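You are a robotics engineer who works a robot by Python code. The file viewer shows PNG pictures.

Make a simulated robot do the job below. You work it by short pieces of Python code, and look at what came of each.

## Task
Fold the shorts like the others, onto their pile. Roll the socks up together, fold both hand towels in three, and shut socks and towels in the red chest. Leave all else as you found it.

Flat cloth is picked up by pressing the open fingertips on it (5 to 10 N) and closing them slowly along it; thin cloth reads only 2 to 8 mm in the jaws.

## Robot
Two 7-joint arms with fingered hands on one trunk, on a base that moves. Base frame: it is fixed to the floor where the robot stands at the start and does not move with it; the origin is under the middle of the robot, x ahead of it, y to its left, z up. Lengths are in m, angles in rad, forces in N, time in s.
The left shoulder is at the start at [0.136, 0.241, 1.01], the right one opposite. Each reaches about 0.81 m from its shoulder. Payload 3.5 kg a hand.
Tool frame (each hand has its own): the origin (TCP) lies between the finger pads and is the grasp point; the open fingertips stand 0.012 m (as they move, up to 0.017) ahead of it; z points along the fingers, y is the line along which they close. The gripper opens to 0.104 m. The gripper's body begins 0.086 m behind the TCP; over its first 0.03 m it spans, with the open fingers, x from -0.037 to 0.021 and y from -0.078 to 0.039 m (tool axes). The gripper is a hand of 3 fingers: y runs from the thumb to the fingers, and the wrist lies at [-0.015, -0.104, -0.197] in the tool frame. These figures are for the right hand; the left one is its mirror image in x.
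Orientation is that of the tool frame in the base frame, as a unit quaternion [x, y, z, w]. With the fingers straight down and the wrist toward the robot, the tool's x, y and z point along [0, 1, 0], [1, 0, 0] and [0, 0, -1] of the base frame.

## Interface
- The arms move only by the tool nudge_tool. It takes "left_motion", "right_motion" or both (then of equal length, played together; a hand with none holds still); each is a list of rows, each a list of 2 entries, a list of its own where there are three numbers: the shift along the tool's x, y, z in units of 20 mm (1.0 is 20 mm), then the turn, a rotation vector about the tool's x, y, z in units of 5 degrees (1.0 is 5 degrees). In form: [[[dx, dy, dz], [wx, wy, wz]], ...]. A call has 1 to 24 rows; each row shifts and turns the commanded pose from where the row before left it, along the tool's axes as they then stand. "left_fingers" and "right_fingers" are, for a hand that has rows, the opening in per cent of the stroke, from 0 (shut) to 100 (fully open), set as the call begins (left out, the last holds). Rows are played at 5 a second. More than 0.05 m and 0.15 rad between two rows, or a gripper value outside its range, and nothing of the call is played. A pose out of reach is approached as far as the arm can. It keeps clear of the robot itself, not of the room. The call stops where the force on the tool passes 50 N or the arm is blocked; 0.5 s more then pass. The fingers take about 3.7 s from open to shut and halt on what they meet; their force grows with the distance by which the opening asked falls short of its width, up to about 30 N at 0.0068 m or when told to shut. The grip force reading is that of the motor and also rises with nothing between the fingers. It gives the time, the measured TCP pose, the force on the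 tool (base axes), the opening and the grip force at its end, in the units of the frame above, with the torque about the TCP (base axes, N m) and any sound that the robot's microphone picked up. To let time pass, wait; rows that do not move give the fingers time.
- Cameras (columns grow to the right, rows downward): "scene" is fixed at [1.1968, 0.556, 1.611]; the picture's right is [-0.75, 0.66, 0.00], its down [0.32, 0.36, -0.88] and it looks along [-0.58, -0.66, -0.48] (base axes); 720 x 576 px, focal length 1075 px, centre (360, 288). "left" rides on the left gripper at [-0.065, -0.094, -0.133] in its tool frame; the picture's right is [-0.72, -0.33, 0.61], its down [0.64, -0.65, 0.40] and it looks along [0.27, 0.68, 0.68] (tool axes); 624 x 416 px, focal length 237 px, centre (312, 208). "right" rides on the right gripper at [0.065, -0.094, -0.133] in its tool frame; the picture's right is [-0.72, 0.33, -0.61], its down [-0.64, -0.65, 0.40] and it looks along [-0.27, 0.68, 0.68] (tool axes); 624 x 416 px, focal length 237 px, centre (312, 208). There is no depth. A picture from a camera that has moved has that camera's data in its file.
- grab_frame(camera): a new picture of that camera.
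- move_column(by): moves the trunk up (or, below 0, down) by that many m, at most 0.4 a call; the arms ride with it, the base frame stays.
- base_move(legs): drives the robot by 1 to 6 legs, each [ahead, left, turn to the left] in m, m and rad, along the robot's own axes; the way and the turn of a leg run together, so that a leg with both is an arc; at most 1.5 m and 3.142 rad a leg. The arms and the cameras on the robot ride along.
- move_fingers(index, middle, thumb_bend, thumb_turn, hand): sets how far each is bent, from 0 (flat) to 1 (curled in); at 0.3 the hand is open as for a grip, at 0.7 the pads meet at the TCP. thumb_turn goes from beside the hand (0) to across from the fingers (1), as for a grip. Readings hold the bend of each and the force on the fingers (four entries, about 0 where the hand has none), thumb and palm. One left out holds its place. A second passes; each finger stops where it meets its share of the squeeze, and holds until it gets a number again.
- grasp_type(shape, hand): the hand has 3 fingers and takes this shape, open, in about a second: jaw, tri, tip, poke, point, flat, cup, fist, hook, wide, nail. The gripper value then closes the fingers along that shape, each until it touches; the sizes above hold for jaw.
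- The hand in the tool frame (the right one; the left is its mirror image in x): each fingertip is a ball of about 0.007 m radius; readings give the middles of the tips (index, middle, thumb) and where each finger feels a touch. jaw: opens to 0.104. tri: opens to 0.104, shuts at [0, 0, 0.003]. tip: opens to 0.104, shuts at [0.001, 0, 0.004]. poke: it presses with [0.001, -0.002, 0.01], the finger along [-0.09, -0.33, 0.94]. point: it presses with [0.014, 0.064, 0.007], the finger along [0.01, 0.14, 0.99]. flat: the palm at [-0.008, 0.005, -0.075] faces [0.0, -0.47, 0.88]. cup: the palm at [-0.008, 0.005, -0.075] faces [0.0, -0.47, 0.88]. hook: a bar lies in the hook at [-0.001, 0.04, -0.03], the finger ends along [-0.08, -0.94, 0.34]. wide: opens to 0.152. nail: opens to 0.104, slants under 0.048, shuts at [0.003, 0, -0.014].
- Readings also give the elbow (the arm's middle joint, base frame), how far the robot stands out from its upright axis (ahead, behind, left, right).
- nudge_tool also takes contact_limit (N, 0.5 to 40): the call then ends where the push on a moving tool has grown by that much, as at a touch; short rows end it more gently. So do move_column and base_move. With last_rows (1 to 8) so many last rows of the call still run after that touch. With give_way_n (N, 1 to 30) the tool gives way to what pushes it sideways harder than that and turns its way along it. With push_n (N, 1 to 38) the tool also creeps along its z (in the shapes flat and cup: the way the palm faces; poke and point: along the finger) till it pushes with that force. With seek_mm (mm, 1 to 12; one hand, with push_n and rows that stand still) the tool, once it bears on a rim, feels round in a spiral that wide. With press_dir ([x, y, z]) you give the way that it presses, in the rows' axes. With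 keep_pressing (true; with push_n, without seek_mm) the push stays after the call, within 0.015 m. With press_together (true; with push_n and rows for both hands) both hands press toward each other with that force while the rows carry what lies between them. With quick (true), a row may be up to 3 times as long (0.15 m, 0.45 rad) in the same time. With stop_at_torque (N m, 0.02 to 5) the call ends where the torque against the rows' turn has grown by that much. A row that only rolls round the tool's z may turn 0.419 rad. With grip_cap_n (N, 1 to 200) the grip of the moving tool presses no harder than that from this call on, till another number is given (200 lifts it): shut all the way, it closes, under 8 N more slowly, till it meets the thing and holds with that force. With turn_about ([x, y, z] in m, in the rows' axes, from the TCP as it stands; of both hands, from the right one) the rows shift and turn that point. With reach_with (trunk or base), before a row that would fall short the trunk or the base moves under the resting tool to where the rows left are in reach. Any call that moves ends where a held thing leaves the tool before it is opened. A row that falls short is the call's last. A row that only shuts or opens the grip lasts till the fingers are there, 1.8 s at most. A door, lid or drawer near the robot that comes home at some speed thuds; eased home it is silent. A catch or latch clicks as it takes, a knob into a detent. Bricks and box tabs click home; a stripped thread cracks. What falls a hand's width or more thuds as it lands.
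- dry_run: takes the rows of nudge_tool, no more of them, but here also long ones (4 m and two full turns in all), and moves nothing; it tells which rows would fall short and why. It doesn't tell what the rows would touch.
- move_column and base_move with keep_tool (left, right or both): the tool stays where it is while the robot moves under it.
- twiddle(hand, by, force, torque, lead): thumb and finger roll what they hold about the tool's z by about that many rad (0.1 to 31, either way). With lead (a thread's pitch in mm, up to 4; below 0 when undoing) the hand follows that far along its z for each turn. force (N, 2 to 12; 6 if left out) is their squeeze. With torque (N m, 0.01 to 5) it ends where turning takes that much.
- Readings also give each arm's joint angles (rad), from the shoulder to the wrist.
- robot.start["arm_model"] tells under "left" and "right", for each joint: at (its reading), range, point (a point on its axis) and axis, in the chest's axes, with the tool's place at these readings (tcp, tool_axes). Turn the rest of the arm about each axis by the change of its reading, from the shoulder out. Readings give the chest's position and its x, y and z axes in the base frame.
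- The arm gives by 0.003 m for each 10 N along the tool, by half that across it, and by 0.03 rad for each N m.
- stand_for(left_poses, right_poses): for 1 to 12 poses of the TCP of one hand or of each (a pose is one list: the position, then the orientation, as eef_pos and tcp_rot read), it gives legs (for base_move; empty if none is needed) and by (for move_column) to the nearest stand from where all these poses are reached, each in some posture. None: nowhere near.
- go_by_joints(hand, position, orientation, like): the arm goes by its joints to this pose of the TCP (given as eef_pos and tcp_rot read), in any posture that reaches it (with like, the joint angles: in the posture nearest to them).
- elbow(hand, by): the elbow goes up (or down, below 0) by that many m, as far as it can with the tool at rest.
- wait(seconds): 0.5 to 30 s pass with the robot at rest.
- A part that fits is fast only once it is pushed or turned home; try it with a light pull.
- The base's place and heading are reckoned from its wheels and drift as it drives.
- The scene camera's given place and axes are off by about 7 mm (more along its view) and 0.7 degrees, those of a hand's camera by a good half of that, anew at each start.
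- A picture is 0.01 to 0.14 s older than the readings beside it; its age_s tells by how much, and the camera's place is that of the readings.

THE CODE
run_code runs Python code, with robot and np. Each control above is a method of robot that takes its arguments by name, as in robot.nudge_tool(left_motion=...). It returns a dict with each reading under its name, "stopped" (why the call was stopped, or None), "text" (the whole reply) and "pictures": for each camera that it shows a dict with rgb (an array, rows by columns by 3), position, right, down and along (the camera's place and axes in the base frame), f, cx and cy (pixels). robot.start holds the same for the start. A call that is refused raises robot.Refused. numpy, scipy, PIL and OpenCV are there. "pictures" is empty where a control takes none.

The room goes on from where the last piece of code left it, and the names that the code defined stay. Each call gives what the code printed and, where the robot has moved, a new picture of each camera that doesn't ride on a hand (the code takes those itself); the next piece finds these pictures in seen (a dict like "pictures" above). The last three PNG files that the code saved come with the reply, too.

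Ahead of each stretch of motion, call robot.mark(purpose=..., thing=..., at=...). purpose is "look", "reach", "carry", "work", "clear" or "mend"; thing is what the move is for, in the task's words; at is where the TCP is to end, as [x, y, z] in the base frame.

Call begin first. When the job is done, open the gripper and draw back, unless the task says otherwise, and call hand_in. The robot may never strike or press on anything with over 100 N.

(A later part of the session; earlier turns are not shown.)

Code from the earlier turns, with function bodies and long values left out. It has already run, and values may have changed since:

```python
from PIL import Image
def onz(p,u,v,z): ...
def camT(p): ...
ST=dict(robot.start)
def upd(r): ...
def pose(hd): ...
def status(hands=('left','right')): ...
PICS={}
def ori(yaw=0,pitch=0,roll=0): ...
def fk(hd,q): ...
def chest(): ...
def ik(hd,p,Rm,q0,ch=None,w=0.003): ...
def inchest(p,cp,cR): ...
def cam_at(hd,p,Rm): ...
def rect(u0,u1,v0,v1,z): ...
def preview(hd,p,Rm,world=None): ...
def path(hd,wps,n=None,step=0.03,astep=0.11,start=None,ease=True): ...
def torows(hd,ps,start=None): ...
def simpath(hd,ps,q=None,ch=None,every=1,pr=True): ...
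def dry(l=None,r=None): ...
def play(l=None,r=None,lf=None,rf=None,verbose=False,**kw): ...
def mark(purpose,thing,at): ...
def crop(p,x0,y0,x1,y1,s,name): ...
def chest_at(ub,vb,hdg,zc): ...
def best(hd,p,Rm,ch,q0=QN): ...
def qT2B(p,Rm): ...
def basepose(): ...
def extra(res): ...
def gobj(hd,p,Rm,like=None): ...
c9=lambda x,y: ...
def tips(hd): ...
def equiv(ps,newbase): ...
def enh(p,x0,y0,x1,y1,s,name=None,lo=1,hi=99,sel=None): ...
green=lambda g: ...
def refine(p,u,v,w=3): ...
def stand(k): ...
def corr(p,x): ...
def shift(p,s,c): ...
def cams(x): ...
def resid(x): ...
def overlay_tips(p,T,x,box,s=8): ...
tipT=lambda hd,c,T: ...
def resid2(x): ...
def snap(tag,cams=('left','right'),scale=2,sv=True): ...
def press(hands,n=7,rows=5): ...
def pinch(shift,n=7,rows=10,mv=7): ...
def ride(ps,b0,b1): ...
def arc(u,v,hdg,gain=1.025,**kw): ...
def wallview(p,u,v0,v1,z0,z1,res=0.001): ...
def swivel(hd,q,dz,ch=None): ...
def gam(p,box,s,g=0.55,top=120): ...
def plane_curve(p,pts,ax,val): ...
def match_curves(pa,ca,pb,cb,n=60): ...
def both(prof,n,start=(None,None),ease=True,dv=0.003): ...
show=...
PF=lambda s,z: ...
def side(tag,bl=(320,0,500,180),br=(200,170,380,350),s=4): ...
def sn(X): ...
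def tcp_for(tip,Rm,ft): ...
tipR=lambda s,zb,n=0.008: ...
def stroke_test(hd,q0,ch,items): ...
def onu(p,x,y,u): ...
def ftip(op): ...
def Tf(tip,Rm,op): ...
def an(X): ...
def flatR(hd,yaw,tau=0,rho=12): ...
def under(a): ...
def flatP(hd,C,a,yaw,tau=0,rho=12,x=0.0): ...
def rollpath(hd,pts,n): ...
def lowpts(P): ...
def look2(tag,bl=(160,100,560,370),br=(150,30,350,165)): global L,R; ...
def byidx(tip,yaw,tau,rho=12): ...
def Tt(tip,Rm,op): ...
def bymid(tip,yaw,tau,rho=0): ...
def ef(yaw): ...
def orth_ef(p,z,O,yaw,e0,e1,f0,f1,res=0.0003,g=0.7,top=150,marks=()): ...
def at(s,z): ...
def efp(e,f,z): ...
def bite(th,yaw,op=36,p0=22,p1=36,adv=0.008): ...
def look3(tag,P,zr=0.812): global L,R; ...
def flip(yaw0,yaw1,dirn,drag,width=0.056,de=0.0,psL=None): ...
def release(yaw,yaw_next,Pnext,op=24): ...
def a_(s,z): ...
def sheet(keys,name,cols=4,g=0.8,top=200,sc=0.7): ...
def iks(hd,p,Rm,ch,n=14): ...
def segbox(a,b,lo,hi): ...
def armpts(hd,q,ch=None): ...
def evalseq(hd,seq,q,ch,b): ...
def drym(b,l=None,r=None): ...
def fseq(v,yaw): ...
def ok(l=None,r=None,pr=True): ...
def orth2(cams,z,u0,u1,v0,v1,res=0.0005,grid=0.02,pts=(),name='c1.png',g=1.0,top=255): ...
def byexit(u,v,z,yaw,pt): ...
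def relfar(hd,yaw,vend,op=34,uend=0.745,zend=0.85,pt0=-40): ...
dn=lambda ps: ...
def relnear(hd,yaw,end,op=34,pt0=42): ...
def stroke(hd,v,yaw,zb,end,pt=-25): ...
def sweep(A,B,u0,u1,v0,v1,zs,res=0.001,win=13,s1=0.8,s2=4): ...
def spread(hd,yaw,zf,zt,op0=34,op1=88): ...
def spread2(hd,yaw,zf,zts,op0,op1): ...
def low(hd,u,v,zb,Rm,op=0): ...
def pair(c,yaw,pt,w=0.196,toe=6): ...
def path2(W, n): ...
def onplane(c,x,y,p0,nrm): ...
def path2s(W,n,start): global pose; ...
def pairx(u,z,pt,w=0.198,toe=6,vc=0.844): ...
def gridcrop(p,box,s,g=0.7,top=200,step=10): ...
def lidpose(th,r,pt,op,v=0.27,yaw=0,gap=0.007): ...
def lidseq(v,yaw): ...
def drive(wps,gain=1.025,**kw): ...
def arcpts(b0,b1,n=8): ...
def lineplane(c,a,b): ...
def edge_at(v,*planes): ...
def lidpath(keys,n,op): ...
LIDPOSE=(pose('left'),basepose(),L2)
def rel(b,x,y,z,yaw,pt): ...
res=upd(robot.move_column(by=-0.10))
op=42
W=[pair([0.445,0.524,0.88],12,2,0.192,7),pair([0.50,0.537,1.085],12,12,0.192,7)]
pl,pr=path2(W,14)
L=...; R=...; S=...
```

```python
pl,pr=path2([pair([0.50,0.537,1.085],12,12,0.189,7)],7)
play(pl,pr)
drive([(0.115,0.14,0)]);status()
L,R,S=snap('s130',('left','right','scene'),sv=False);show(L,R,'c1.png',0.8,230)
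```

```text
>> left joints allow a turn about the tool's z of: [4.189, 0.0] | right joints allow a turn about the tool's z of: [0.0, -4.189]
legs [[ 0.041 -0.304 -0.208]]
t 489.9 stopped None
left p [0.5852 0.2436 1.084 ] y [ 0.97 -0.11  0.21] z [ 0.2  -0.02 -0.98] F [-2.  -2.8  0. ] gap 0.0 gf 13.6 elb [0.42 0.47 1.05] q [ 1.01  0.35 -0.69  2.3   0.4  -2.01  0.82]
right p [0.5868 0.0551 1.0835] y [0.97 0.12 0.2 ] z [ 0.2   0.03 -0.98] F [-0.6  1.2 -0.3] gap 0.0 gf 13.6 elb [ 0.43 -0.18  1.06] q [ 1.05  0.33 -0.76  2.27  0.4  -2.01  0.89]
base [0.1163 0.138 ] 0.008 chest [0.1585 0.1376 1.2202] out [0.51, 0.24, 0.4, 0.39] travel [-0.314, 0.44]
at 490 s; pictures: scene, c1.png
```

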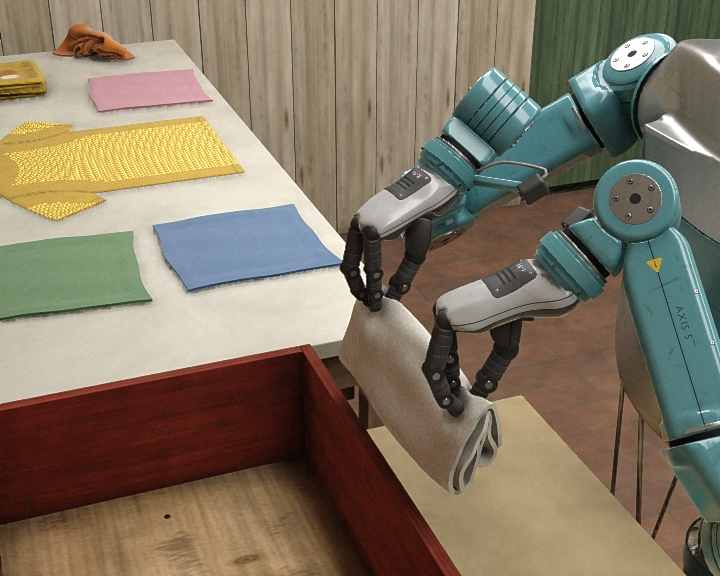

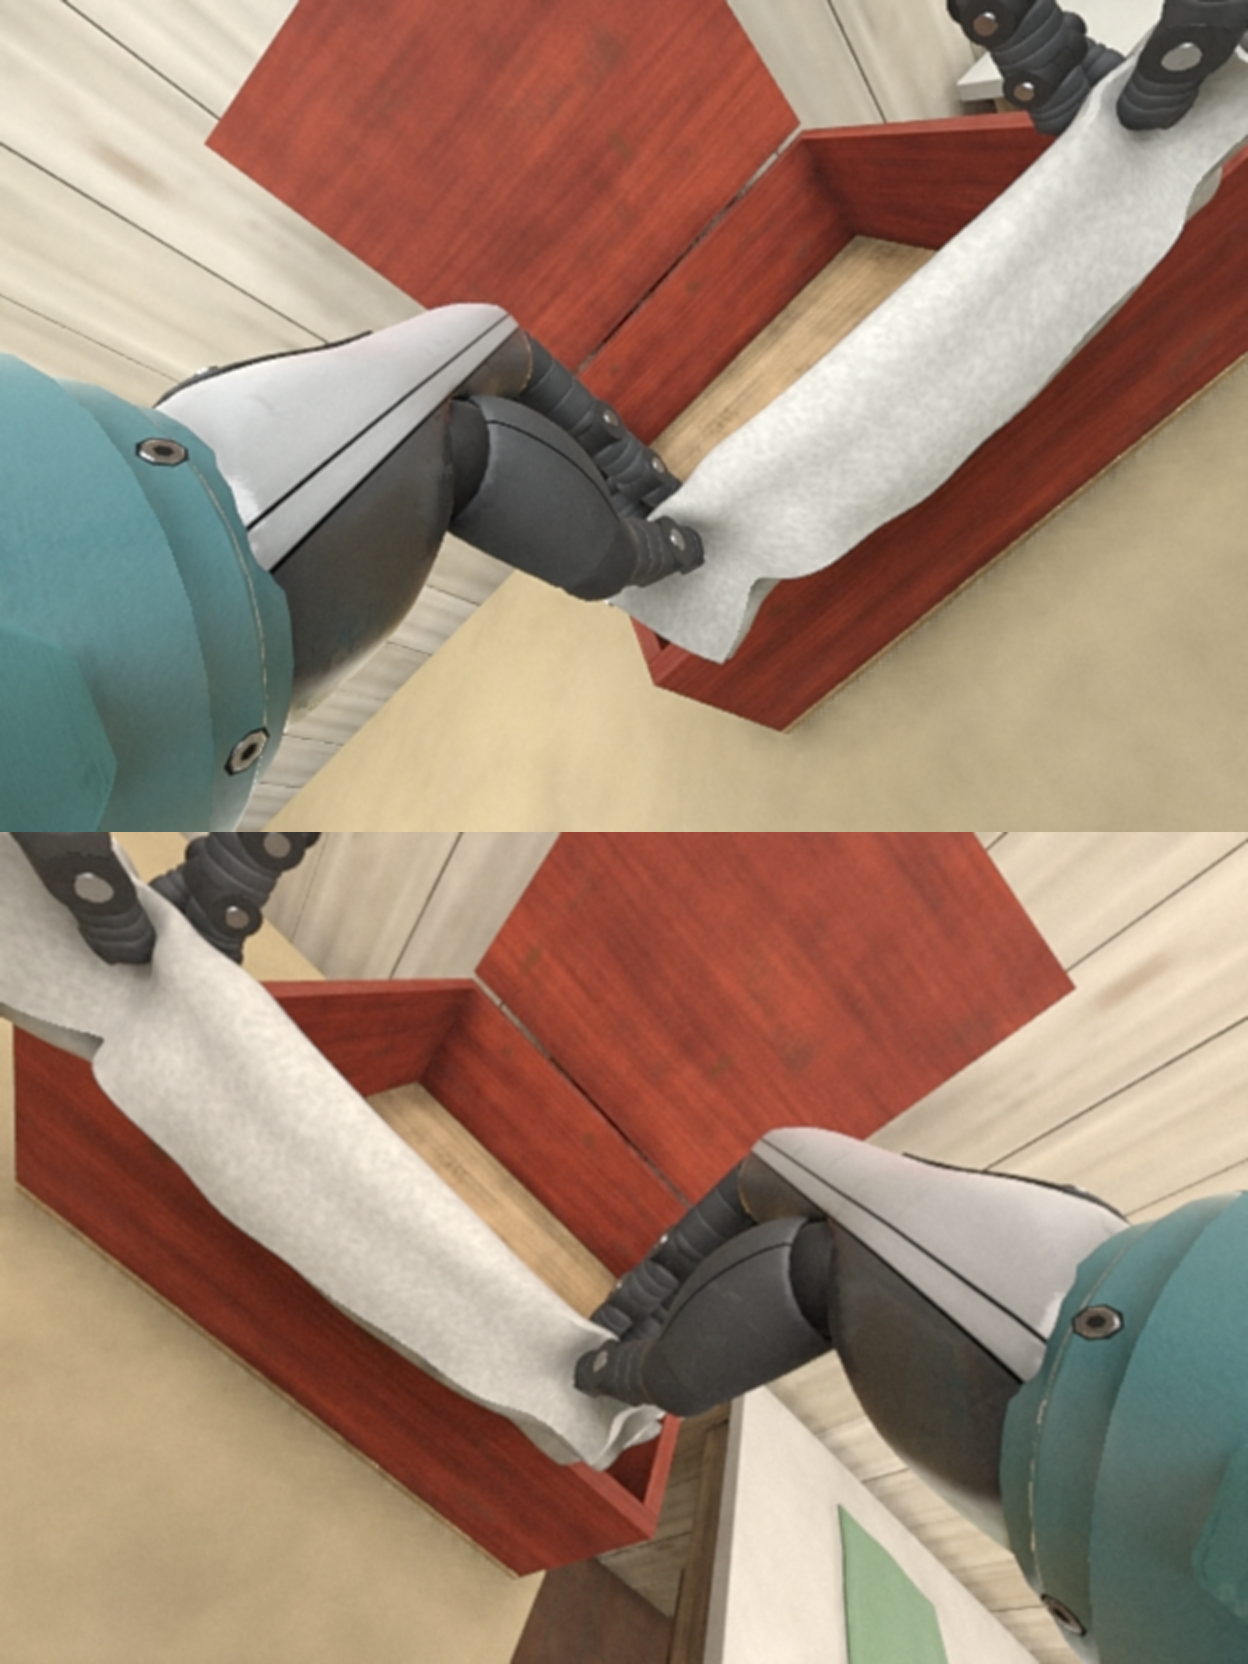

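```python
print('FL outer',onz(L,654/2,684/2,0.958),'FR outer',onz(R,654/2,(1536-832)/2,0.958),'FR inner',onz(R,646/2,(1503-832)/2,0.958))
print('BR inner rim',onz(L,803/2,138/2,0.958),'BL inner rim',onz(R,473/2,(989-832)/2,0.958))
for c,x,y,x2,y2 in ((L,856,236,803,138),(R,417,1082-832,473,989-832)):
    r=onz(c,x2/2,y2/2,0.958);print('floor corner',onplane(c,x/2,y/2,r,np.array([1.,0,0])),onplane(c,x/2,y/2,r,np.array([0,1.,0])))
print('feet',onz(L,783/2,731/2,0.806),onz(R,520/2,(1577-832)/2,0.806))
print('lid top corners',onplane(L,206/2,144/2,[0,0.345,0],np.array([0,1.,0])),onplane(R,1076/2,(987-832)/2,[0,-0.07,0],np.array([0,1.,0])))
Image.fromarray(gridcrop(S,(400,370,530,510),6,0.7,200)).save('c1.png')
```

```text
FL outer [0.6142 0.347  0.958 ] FR outer [ 0.6202 -0.0835  0.958 ] FR inner [ 0.6343 -0.0711  0.958 ]
BR inner rim [ 0.989  -0.0639  0.958 ] BL inner rim [0.9865 0.3394 0.958 ]
floor corner [ 0.989  -0.0597  0.8125] [ 0.9977 -0.0639  0.8062]
floor corner [0.9865 0.3388 0.8124] [0.9879 0.3394 0.8114]
feet [0.6145 0.3468 0.806 ] [ 0.6196 -0.0835  0.806 ]
lid top corners [0.9904 0.345  1.3515] [ 1.0007 -0.07    1.3572]
at 490 s; pictures: c1.png
```

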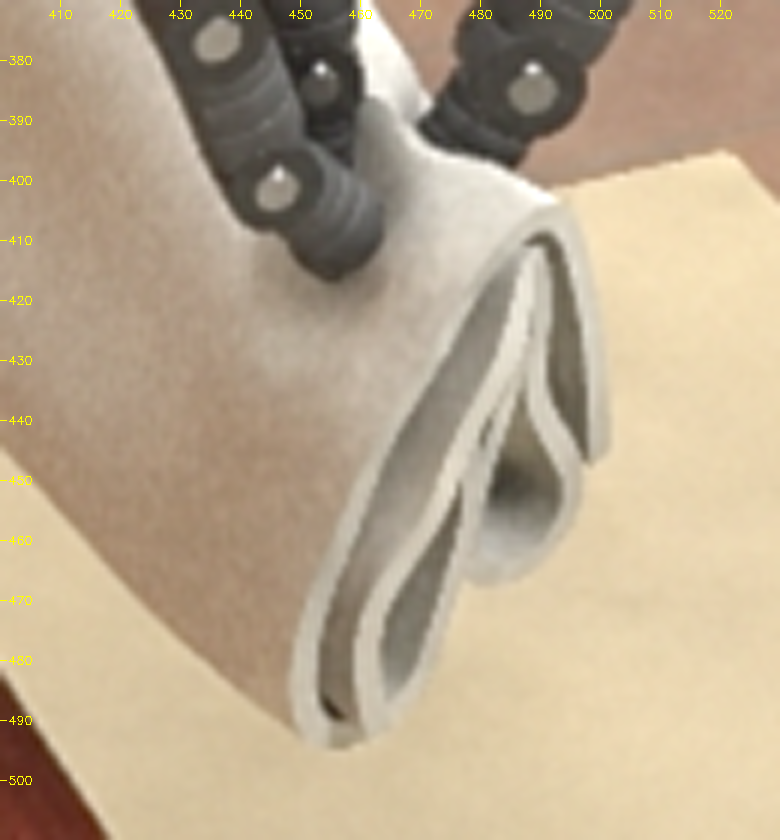

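```python
def line3(pa,pb,zs=(1.0,1.3)):
    out=[]
    for z in zs:
        A=np.array([[n[0],n[1]] for n,o in (pa,pb)]);b=np.array([n@o-n[2]*z for n,o in (pa,pb)]);out.append(np.linalg.solve(A,b))
    return np.round(out,4),np.degrees(np.arctan2(out[1][0]-out[0][0],zs[1]-zs[0]))+90
print(line3(lineplane(L,(103,72),(213,154)),lineplane(R,(237.5,69.5),(279,0.3))))
print(line3(lineplane(L,(363.5,0.3),(400,62.5)),lineplane(R,(538,77.5),(432,154))))
# top edge seen by both, and the corners
pT1=lineplane(L,(103,72),(149,0.3));pT2=lineplane(R,(538,77.5),(487,0.3))
print(edge_at(0.14,pT1,lineplane(LIDPOSE[2],(336.5,160),(515,0.5))))
vc=0.175;zf=0.812
Wi=[pair([0.70,0.165,1.09],0,10,0.189,7),pair([0.79,vc,1.0],0,6,0.189,7),pair([0.805,vc,0.915],0,3,0.189,7)]
Wl=[pair([0.785,vc,0.895],0,2,0.189,7),pair([0.765,vc,0.875],0,0,0.189,7),pair([0.785,vc,0.857],0,0,0.189,7),pair([0.79,vc,0.836],0,0,0.189,7)]
pl,pr=path2(Wi,18);pl2,pr2=path2s(Wl,10,Wi[-1])
ok(pl[1::2]+pl2,pr[1::2]+pr2)
for hd,ps in (('left',pl+pl2),('right',pr+pr2)):
    q=np.array(ST[hd+'_joint angles']);m=9
    for p,Rm in ps:
        q,e,el=ik(hd,p,Rm,q);A=armpts(hd,q);m=min(m,segbox(A[3],A[5],np.array([0.617,-0.083,0.8]),np.array([0.632,0.347,0.958])))
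    print(hd,round(m,3),el.round(2),A[5].round(3))
```

```text
(array([[0.9993, 0.3531],
       [0.9752, 0.3415]]), np.float64(85.41489283406327))
(array([[ 1.0198, -0.083 ],
       [ 0.9989, -0.0705]]), np.float64(86.02073091553176))
[1.0296 1.3643]
every row is in reach
left 0.08 [0.43 0.4  1.05] [0.688 0.297 1.033]
right 0.083 [ 0.44 -0.08  1.07] [0.688 0.053 1.033]
at 490 s; pictures: scene
```

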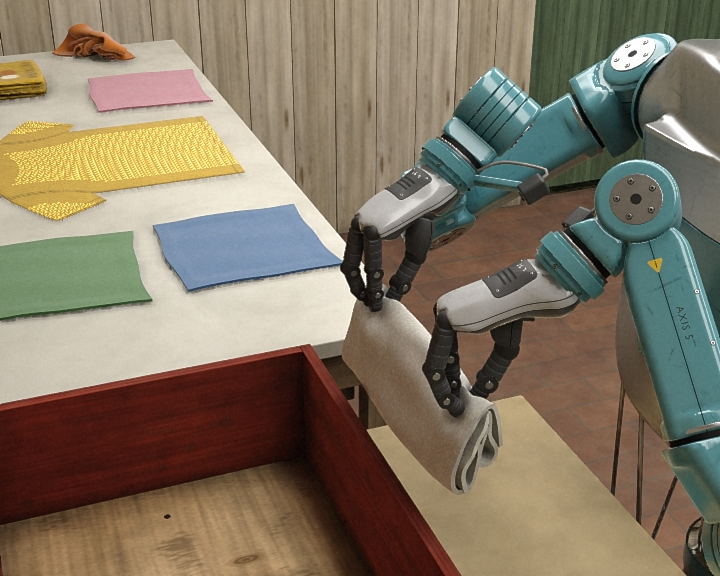

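```python
mark('carry','white hand towel',pr2[-1][0]);play(pl,pr);status()
L,R,S=snap('s131',('left','right','scene'),sv=False);show(L,R,'c1.png',0.8,230)
```

```text
>> left joints allow a turn about the tool's z of: [0.698, -0.873] | right joints allow a turn about the tool's z of: [0.698, -0.698]
t 494.8 stopped None
left p [0.8053 0.2693 0.9151] y [ 0.99 -0.12  0.05] z [ 0.05 -0.01 -1.  ] F [-0.2 -2.  -0.5] gap 0.0 gf 13.6 elb [0.44 0.41 1.07] q [ 1.12  0.18 -0.74  1.01  0.45 -1.12  0.41]
right p [0.8056 0.0804 0.9151] y [0.99 0.12 0.06] z [ 0.06  0.01 -1.  ] F [-0.3  2.7  0.3] gap 0.0 gf 14.1 elb [ 0.45 -0.1   1.09] q [ 1.19  0.06 -0.88  0.91  0.42 -1.09  0.57]
base [0.1164 0.1376] 0.008 chest [0.1586 0.1377 1.2201] out [0.73, 0.24, 0.35, 0.31] travel [-0.314, 0.44]
at 495 s; pictures: scene, c1.png
```

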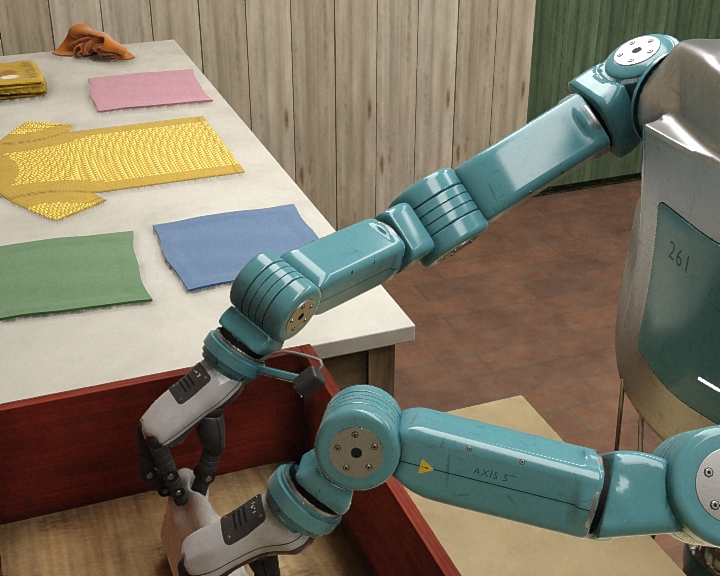

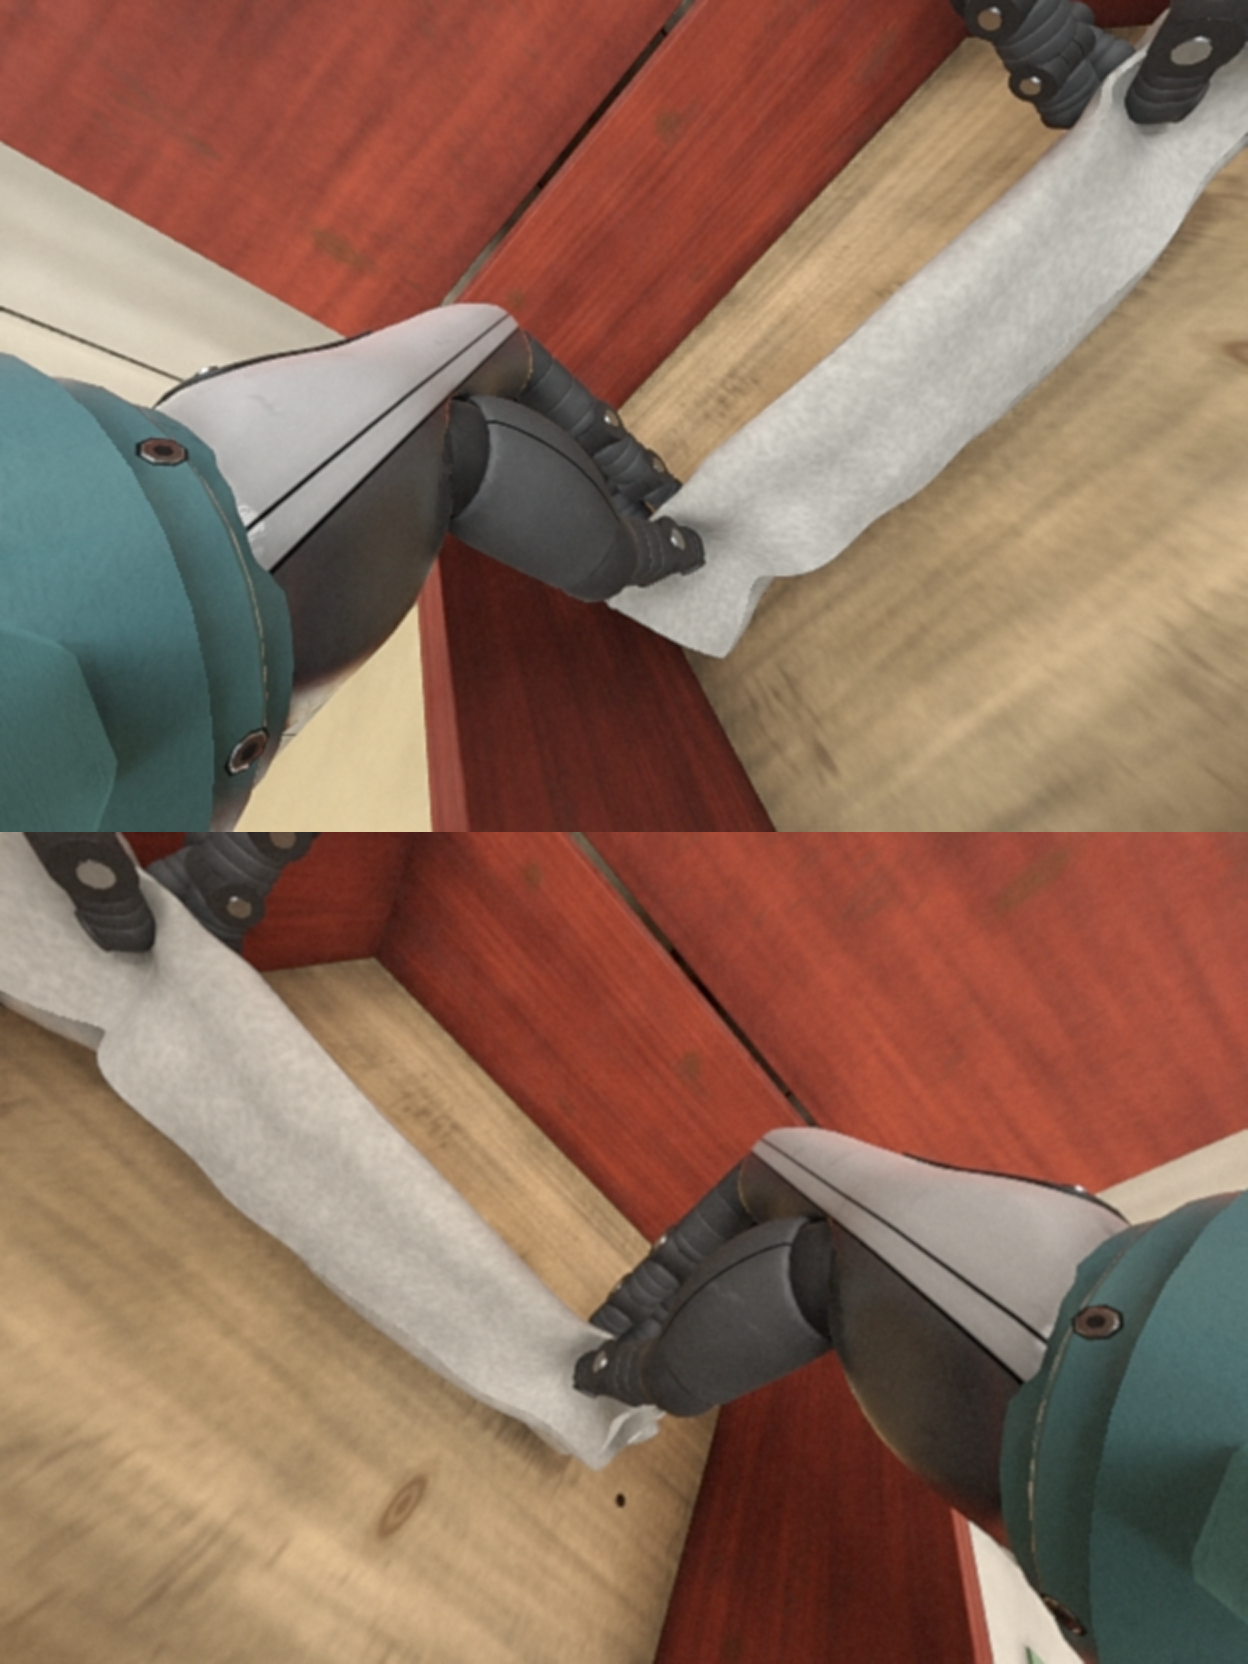

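```python
S0=PICS['s130_s'];tc=np.array([0.5852,0.2436,1.084])
t0=onplane(S0,466,405,tc,np.array([0,1.,0]));print('tcp seen',t0-tc)
for nm,x,y in (('crest',490,404),('far',456,494),('near loop',481,466),('flap edge',500,446)):
    print(nm,(onplane(S0,x,y,tc+[0,0.038,0],np.array([0,1.,0]))-t0).round(3))
```

```text
tcp seen [-0.0111  0.     -0.0126]
crest [-0.002  0.038  0.025]
far [ 0.025  0.038 -0.062]
near loop [ 0.003  0.038 -0.038]
flap edge [-0.015  0.038 -0.021]
at 495 s; pictures: none, as the robot has not moved
```

```python
Wl=[pair([0.80,vc,0.886],0,3,0.189,7),pair([0.778,vc,0.868],0,3,0.189,7),pair([0.762,vc,0.855],0,1,0.189,7)]
Wm=[pair([0.772,vc,0.848],0,-2,0.189,7),pair([0.788,vc,0.841],0,-2,0.189,7),pair([0.794,vc,0.835],0,0,0.189,7)]
pl2,pr2=path2(Wl,8);pl3,pr3=path2s(Wm,6,Wl[-1])
if ok(pl2+pl3,pr2+pr3):
    play(pl2+pl3,pr2+pr3);status()
    L,R,S=snap('s132',('left','right','scene'),sv=False);show(L,R,'c1.png',1.0,240)
```

```text
every row is in reach
>> left joints allow a turn about the tool's z of: [0.524, -0.698] | right joints allow a turn about the tool's z of: [0.524, -0.524]
t 498.1 stopped None
left p [0.7931 0.2699 0.8368] y [ 0.99 -0.12  0.  ] z [ 0.  0. -1.] F [-1.6 -3.1  1.8] gap 0.0 gf 13.8 elb [0.43 0.4  1.06] q [ 1.06  0.13 -0.79  0.84  0.44 -0.96  0.39]
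right p [0.7931 0.0813 0.8384] y [ 0.99  0.12 -0.  ] z [-0. -0. -1.] F [-2.4  2.3  5.8] gap 0.0 gf 13.6 elb [ 0.45 -0.07  1.08] q [ 1.14 -0.02 -0.89  0.68  0.41 -0.93  0.53]
base [0.1164 0.1376] 0.008 chest [0.1576 0.1375 1.2202] out [0.72, 0.24, 0.34, 0.3] travel [-0.314, 0.44]
at 498 s; pictures: scene, c1.png
```

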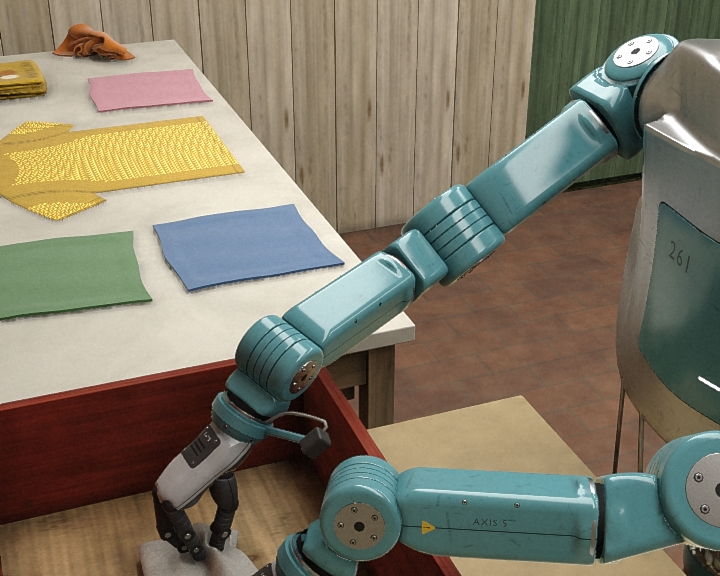

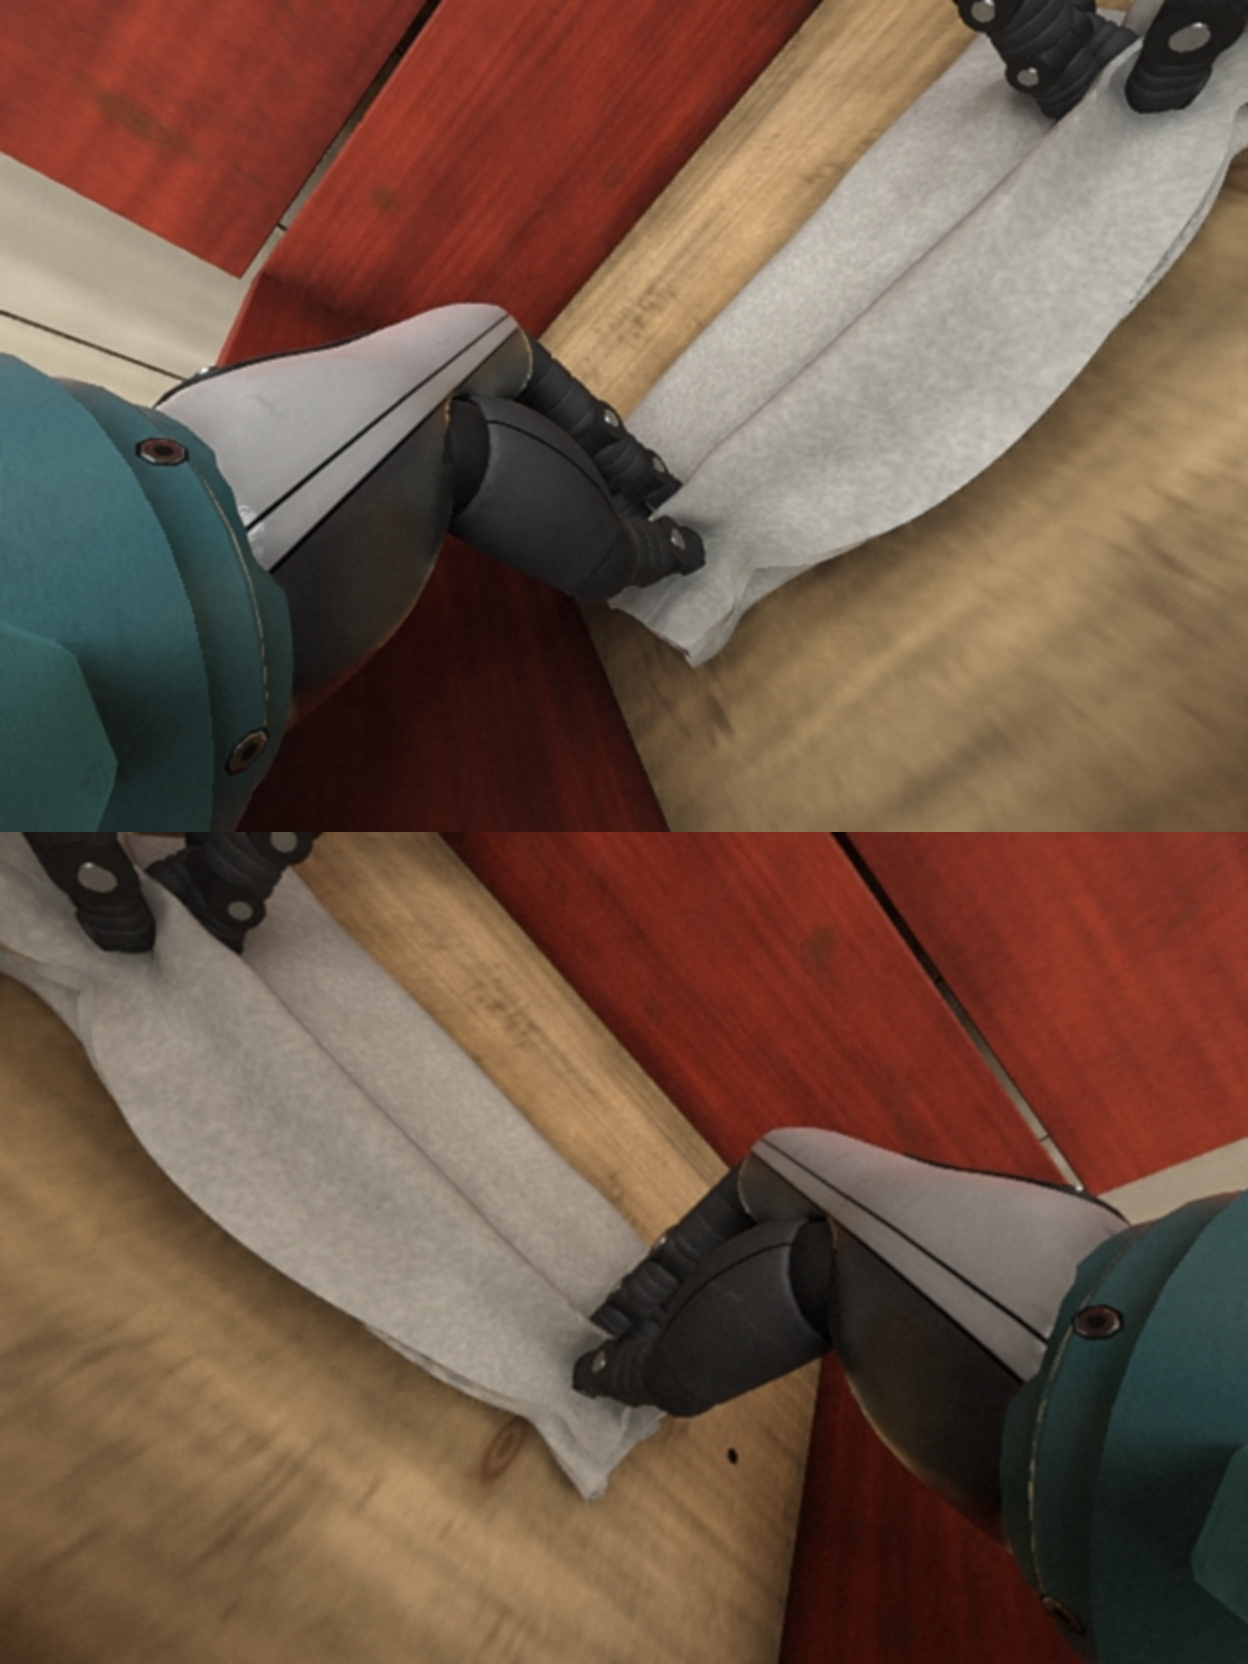

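```python
(pL,RL_),(pR,RR_)=pose('left'),pose('right')
pl=[(pL-[0,0,0.002],RL_)]*9;pr=[(pR-[0,0,0.001],RR_)]*9
mark('clear','white hand towel',[0.76,0.07,0.96]);play(pl,pr,lf=46,rf=46);status()
pl,pr=path2([pair([0.792,vc,0.87],0,0,0.189,7),pair([0.765,0.165,0.975],0,-2,0.20,7)],8)
play(pl,pr);status()
L,R,S=snap('s133',('left','right','scene'),sv=False);show(L,R,'c1.png',1.0,240)
orth2((L,R),0.826,0.62,1.0,-0.08,0.36,res=0.0007,name='c2.png',g=1.2,top=230)
```

```text
>> left joints allow a turn about the tool's z of: [0.524, -0.698] | right joints allow a turn about the tool's z of: [0.349, -0.349]
t 501.1 stopped None
left p [0.7945 0.2705 0.8333] y [ 0.99 -0.12 -0.  ] z [-0.  0. -1.] F [-0.5 -0.4  1. ] gap 0.0286 gf 1.4 elb [0.43 0.4  1.06] q [ 1.06  0.13 -0.79  0.82  0.45 -0.94  0.39]
right p [0.7935 0.0801 0.835 ] y [ 0.99  0.12 -0.  ] z [-0. -0. -1.] F [-0.4  0.7  1.7] gap 0.0313 gf 0.7 elb [ 0.45 -0.07  1.08] q [ 1.13 -0.02 -0.89  0.67  0.41 -0.92  0.53]
base [0.1164 0.1376] 0.008 chest [0.1583 0.1377 1.2201] out [0.74, 0.24, 0.34, 0.3] travel [-0.314, 0.44]
>> left joints allow a turn about the tool's z of: [1.047, -1.222] | right joints allow a turn about the tool's z of: [1.047, -1.047]
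t 503.4 stopped None
left p [0.7644 0.2648 0.9741] y [ 0.99 -0.12 -0.03] z [-0.03  0.   -1.  ] F [-0.4  0.1  0.2] gap 0.0473 gf 0.0 elb [0.44 0.43 1.09] q [ 1.16  0.24 -0.75  1.27  0.52 -1.42  0.48]
right p [0.765  0.0647 0.9742] y [ 0.99  0.13 -0.04] z [-0.03 -0.01 -1.  ] F [0.1 0.4 0.3] gap 0.0469 gf 0.1 elb [ 0.46 -0.13  1.1 ] q [ 1.22  0.16 -0.84  1.2   0.52 -1.41  0.58]
base [0.1164 0.1376] 0.008 chest [0.1586 0.1378 1.2202] out [0.72, 0.24, 0.37, 0.34] travel [-0.314, 0.44]
at 503 s; pictures: scene, c1.png, c2.png
```

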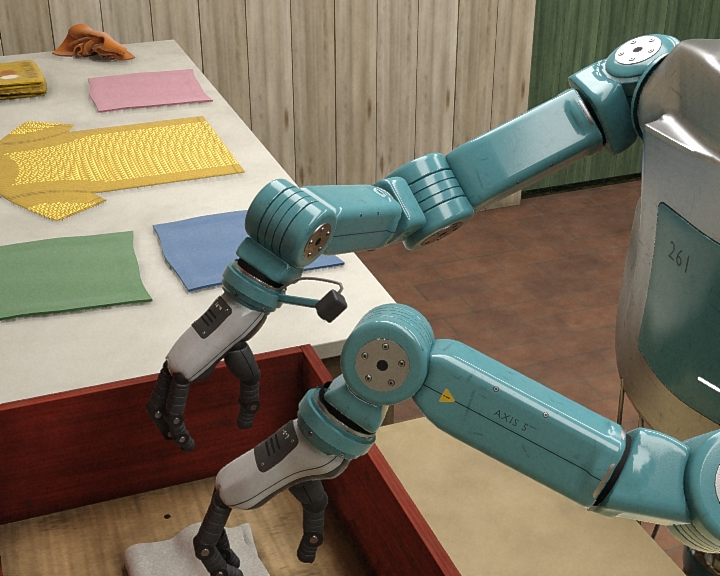

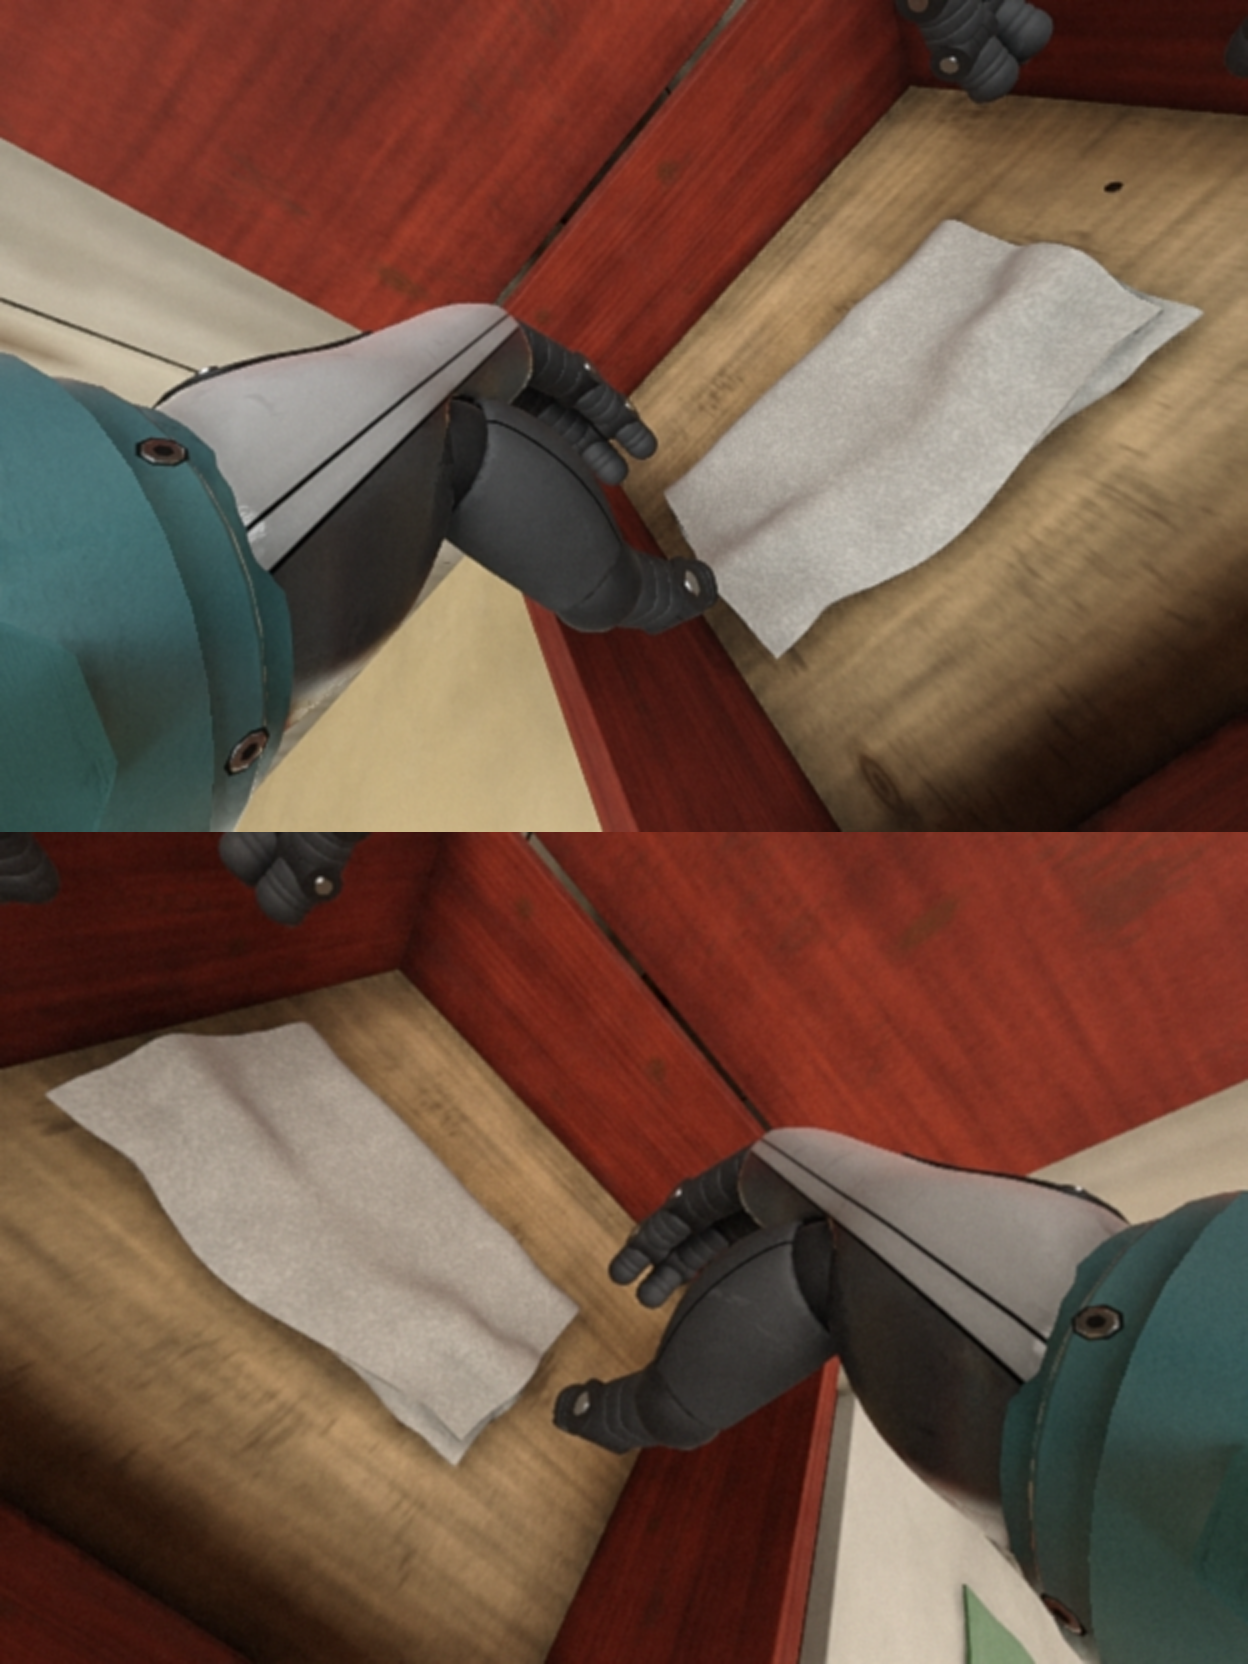

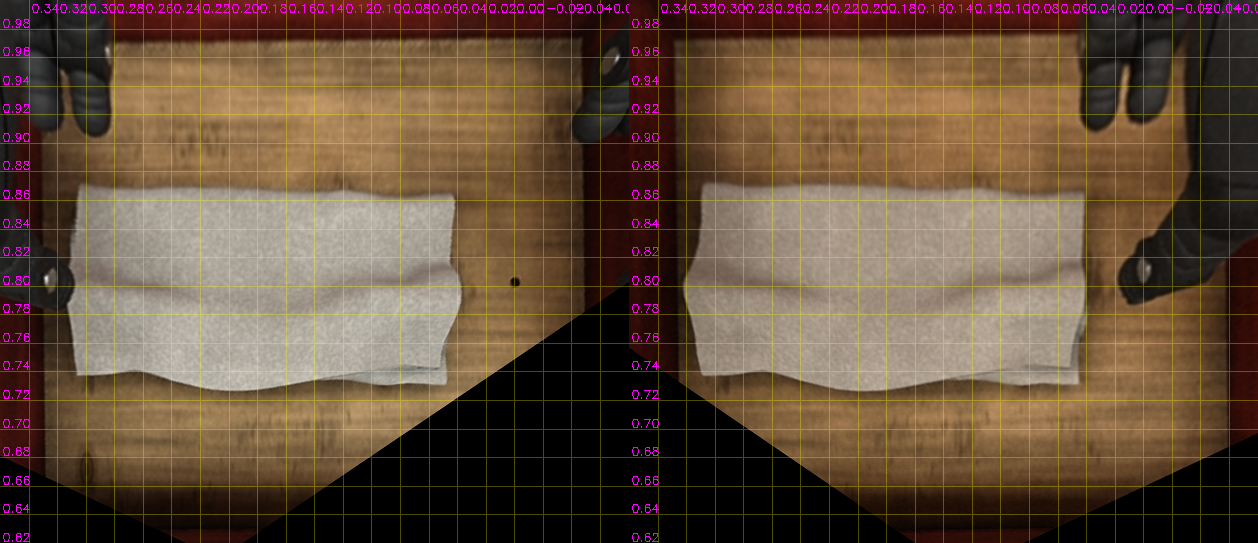

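```python
bb=basepose()
W=[pair([0.72,0.16,1.01],0,0,0.2,7),(rel(bb,0.47,0.10,1.0,-7,6),rel(bb,0.47,-0.10,1.0,7,6))]
pl,pr=path2(W,10)
if ok(pl,pr):
    mark('reach','teal hand towel',[0.47,0.75,0.825]);play(pl,pr,lf=44,rf=44);status()
    drive([(0.06,0.85,0)]);status()
    L,R,S=snap('s134',('left','right','scene'),sv=False);show(L,R,'c1.png',0.9,230)
    orth2((L,R),0.812,0.38,0.66,0.66,1.04,res=0.0006,name='c2.png',g=0.8,top=200,pts=list(tips('left'))+list(tips('right')))
```

```text
every row is in reach
>> left joints allow a turn about the tool's z of: [4.014, -0.349] | right joints allow a turn about the tool's z of: [0.349, -4.014]
t 505.9 stopped None
left p [0.5846 0.2425 1.001 ] y [ 0.99 -0.12  0.1 ] z [ 0.1  -0.02 -1.  ] F [-0.6 -0.4  0. ] gap 0.0466 gf 0.0 elb [0.38 0.49 1.02] q [ 0.87  0.43 -0.78  2.23  0.38 -1.84  0.87]
right p [0.5869 0.0419 1.0005] y [0.99 0.13 0.1 ] z [ 0.1   0.01 -0.99] F [-0.   0.3  0.4] gap 0.0462 gf 0.1 elb [ 0.39 -0.21  1.03] q [ 0.91  0.45 -0.84  2.23  0.4  -1.82  0.92]
base [0.1164 0.1376] 0.008 chest [0.1586 0.1378 1.22  ] out [0.53, 0.24, 0.42, 0.42] travel [-0.314, 0.44]
legs [[-0.055  0.73  -0.008]]
t 510.0 stopped None
left p [0.5214 0.9752 1.0011] y [ 0.99 -0.11  0.1 ] z [ 0.1  -0.01 -1.  ] F [-0.7 -0.8 -0.2] gap 0.0466 gf 0.1 elb [0.32 1.22 1.02] q [ 0.87  0.43 -0.78  2.22  0.38 -1.84  0.87]
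right p [0.5252 0.7752 1.0004] y [0.99 0.14 0.1 ] z [ 0.1   0.01 -0.99] F [-0.3  0.6  0.1] gap 0.0462 gf 0.1 elb [0.34 0.52 1.03] q [ 0.91  0.45 -0.84  2.22  0.4  -1.82  0.92]
base [0.0524 0.8655] 0.019 chest [0.0957 0.8673 1.22  ] out [0.53, 0.24, 0.42, 0.42] travel [-0.314, 0.44]
at 510 s; pictures: scene, c1.png, c2.png
```

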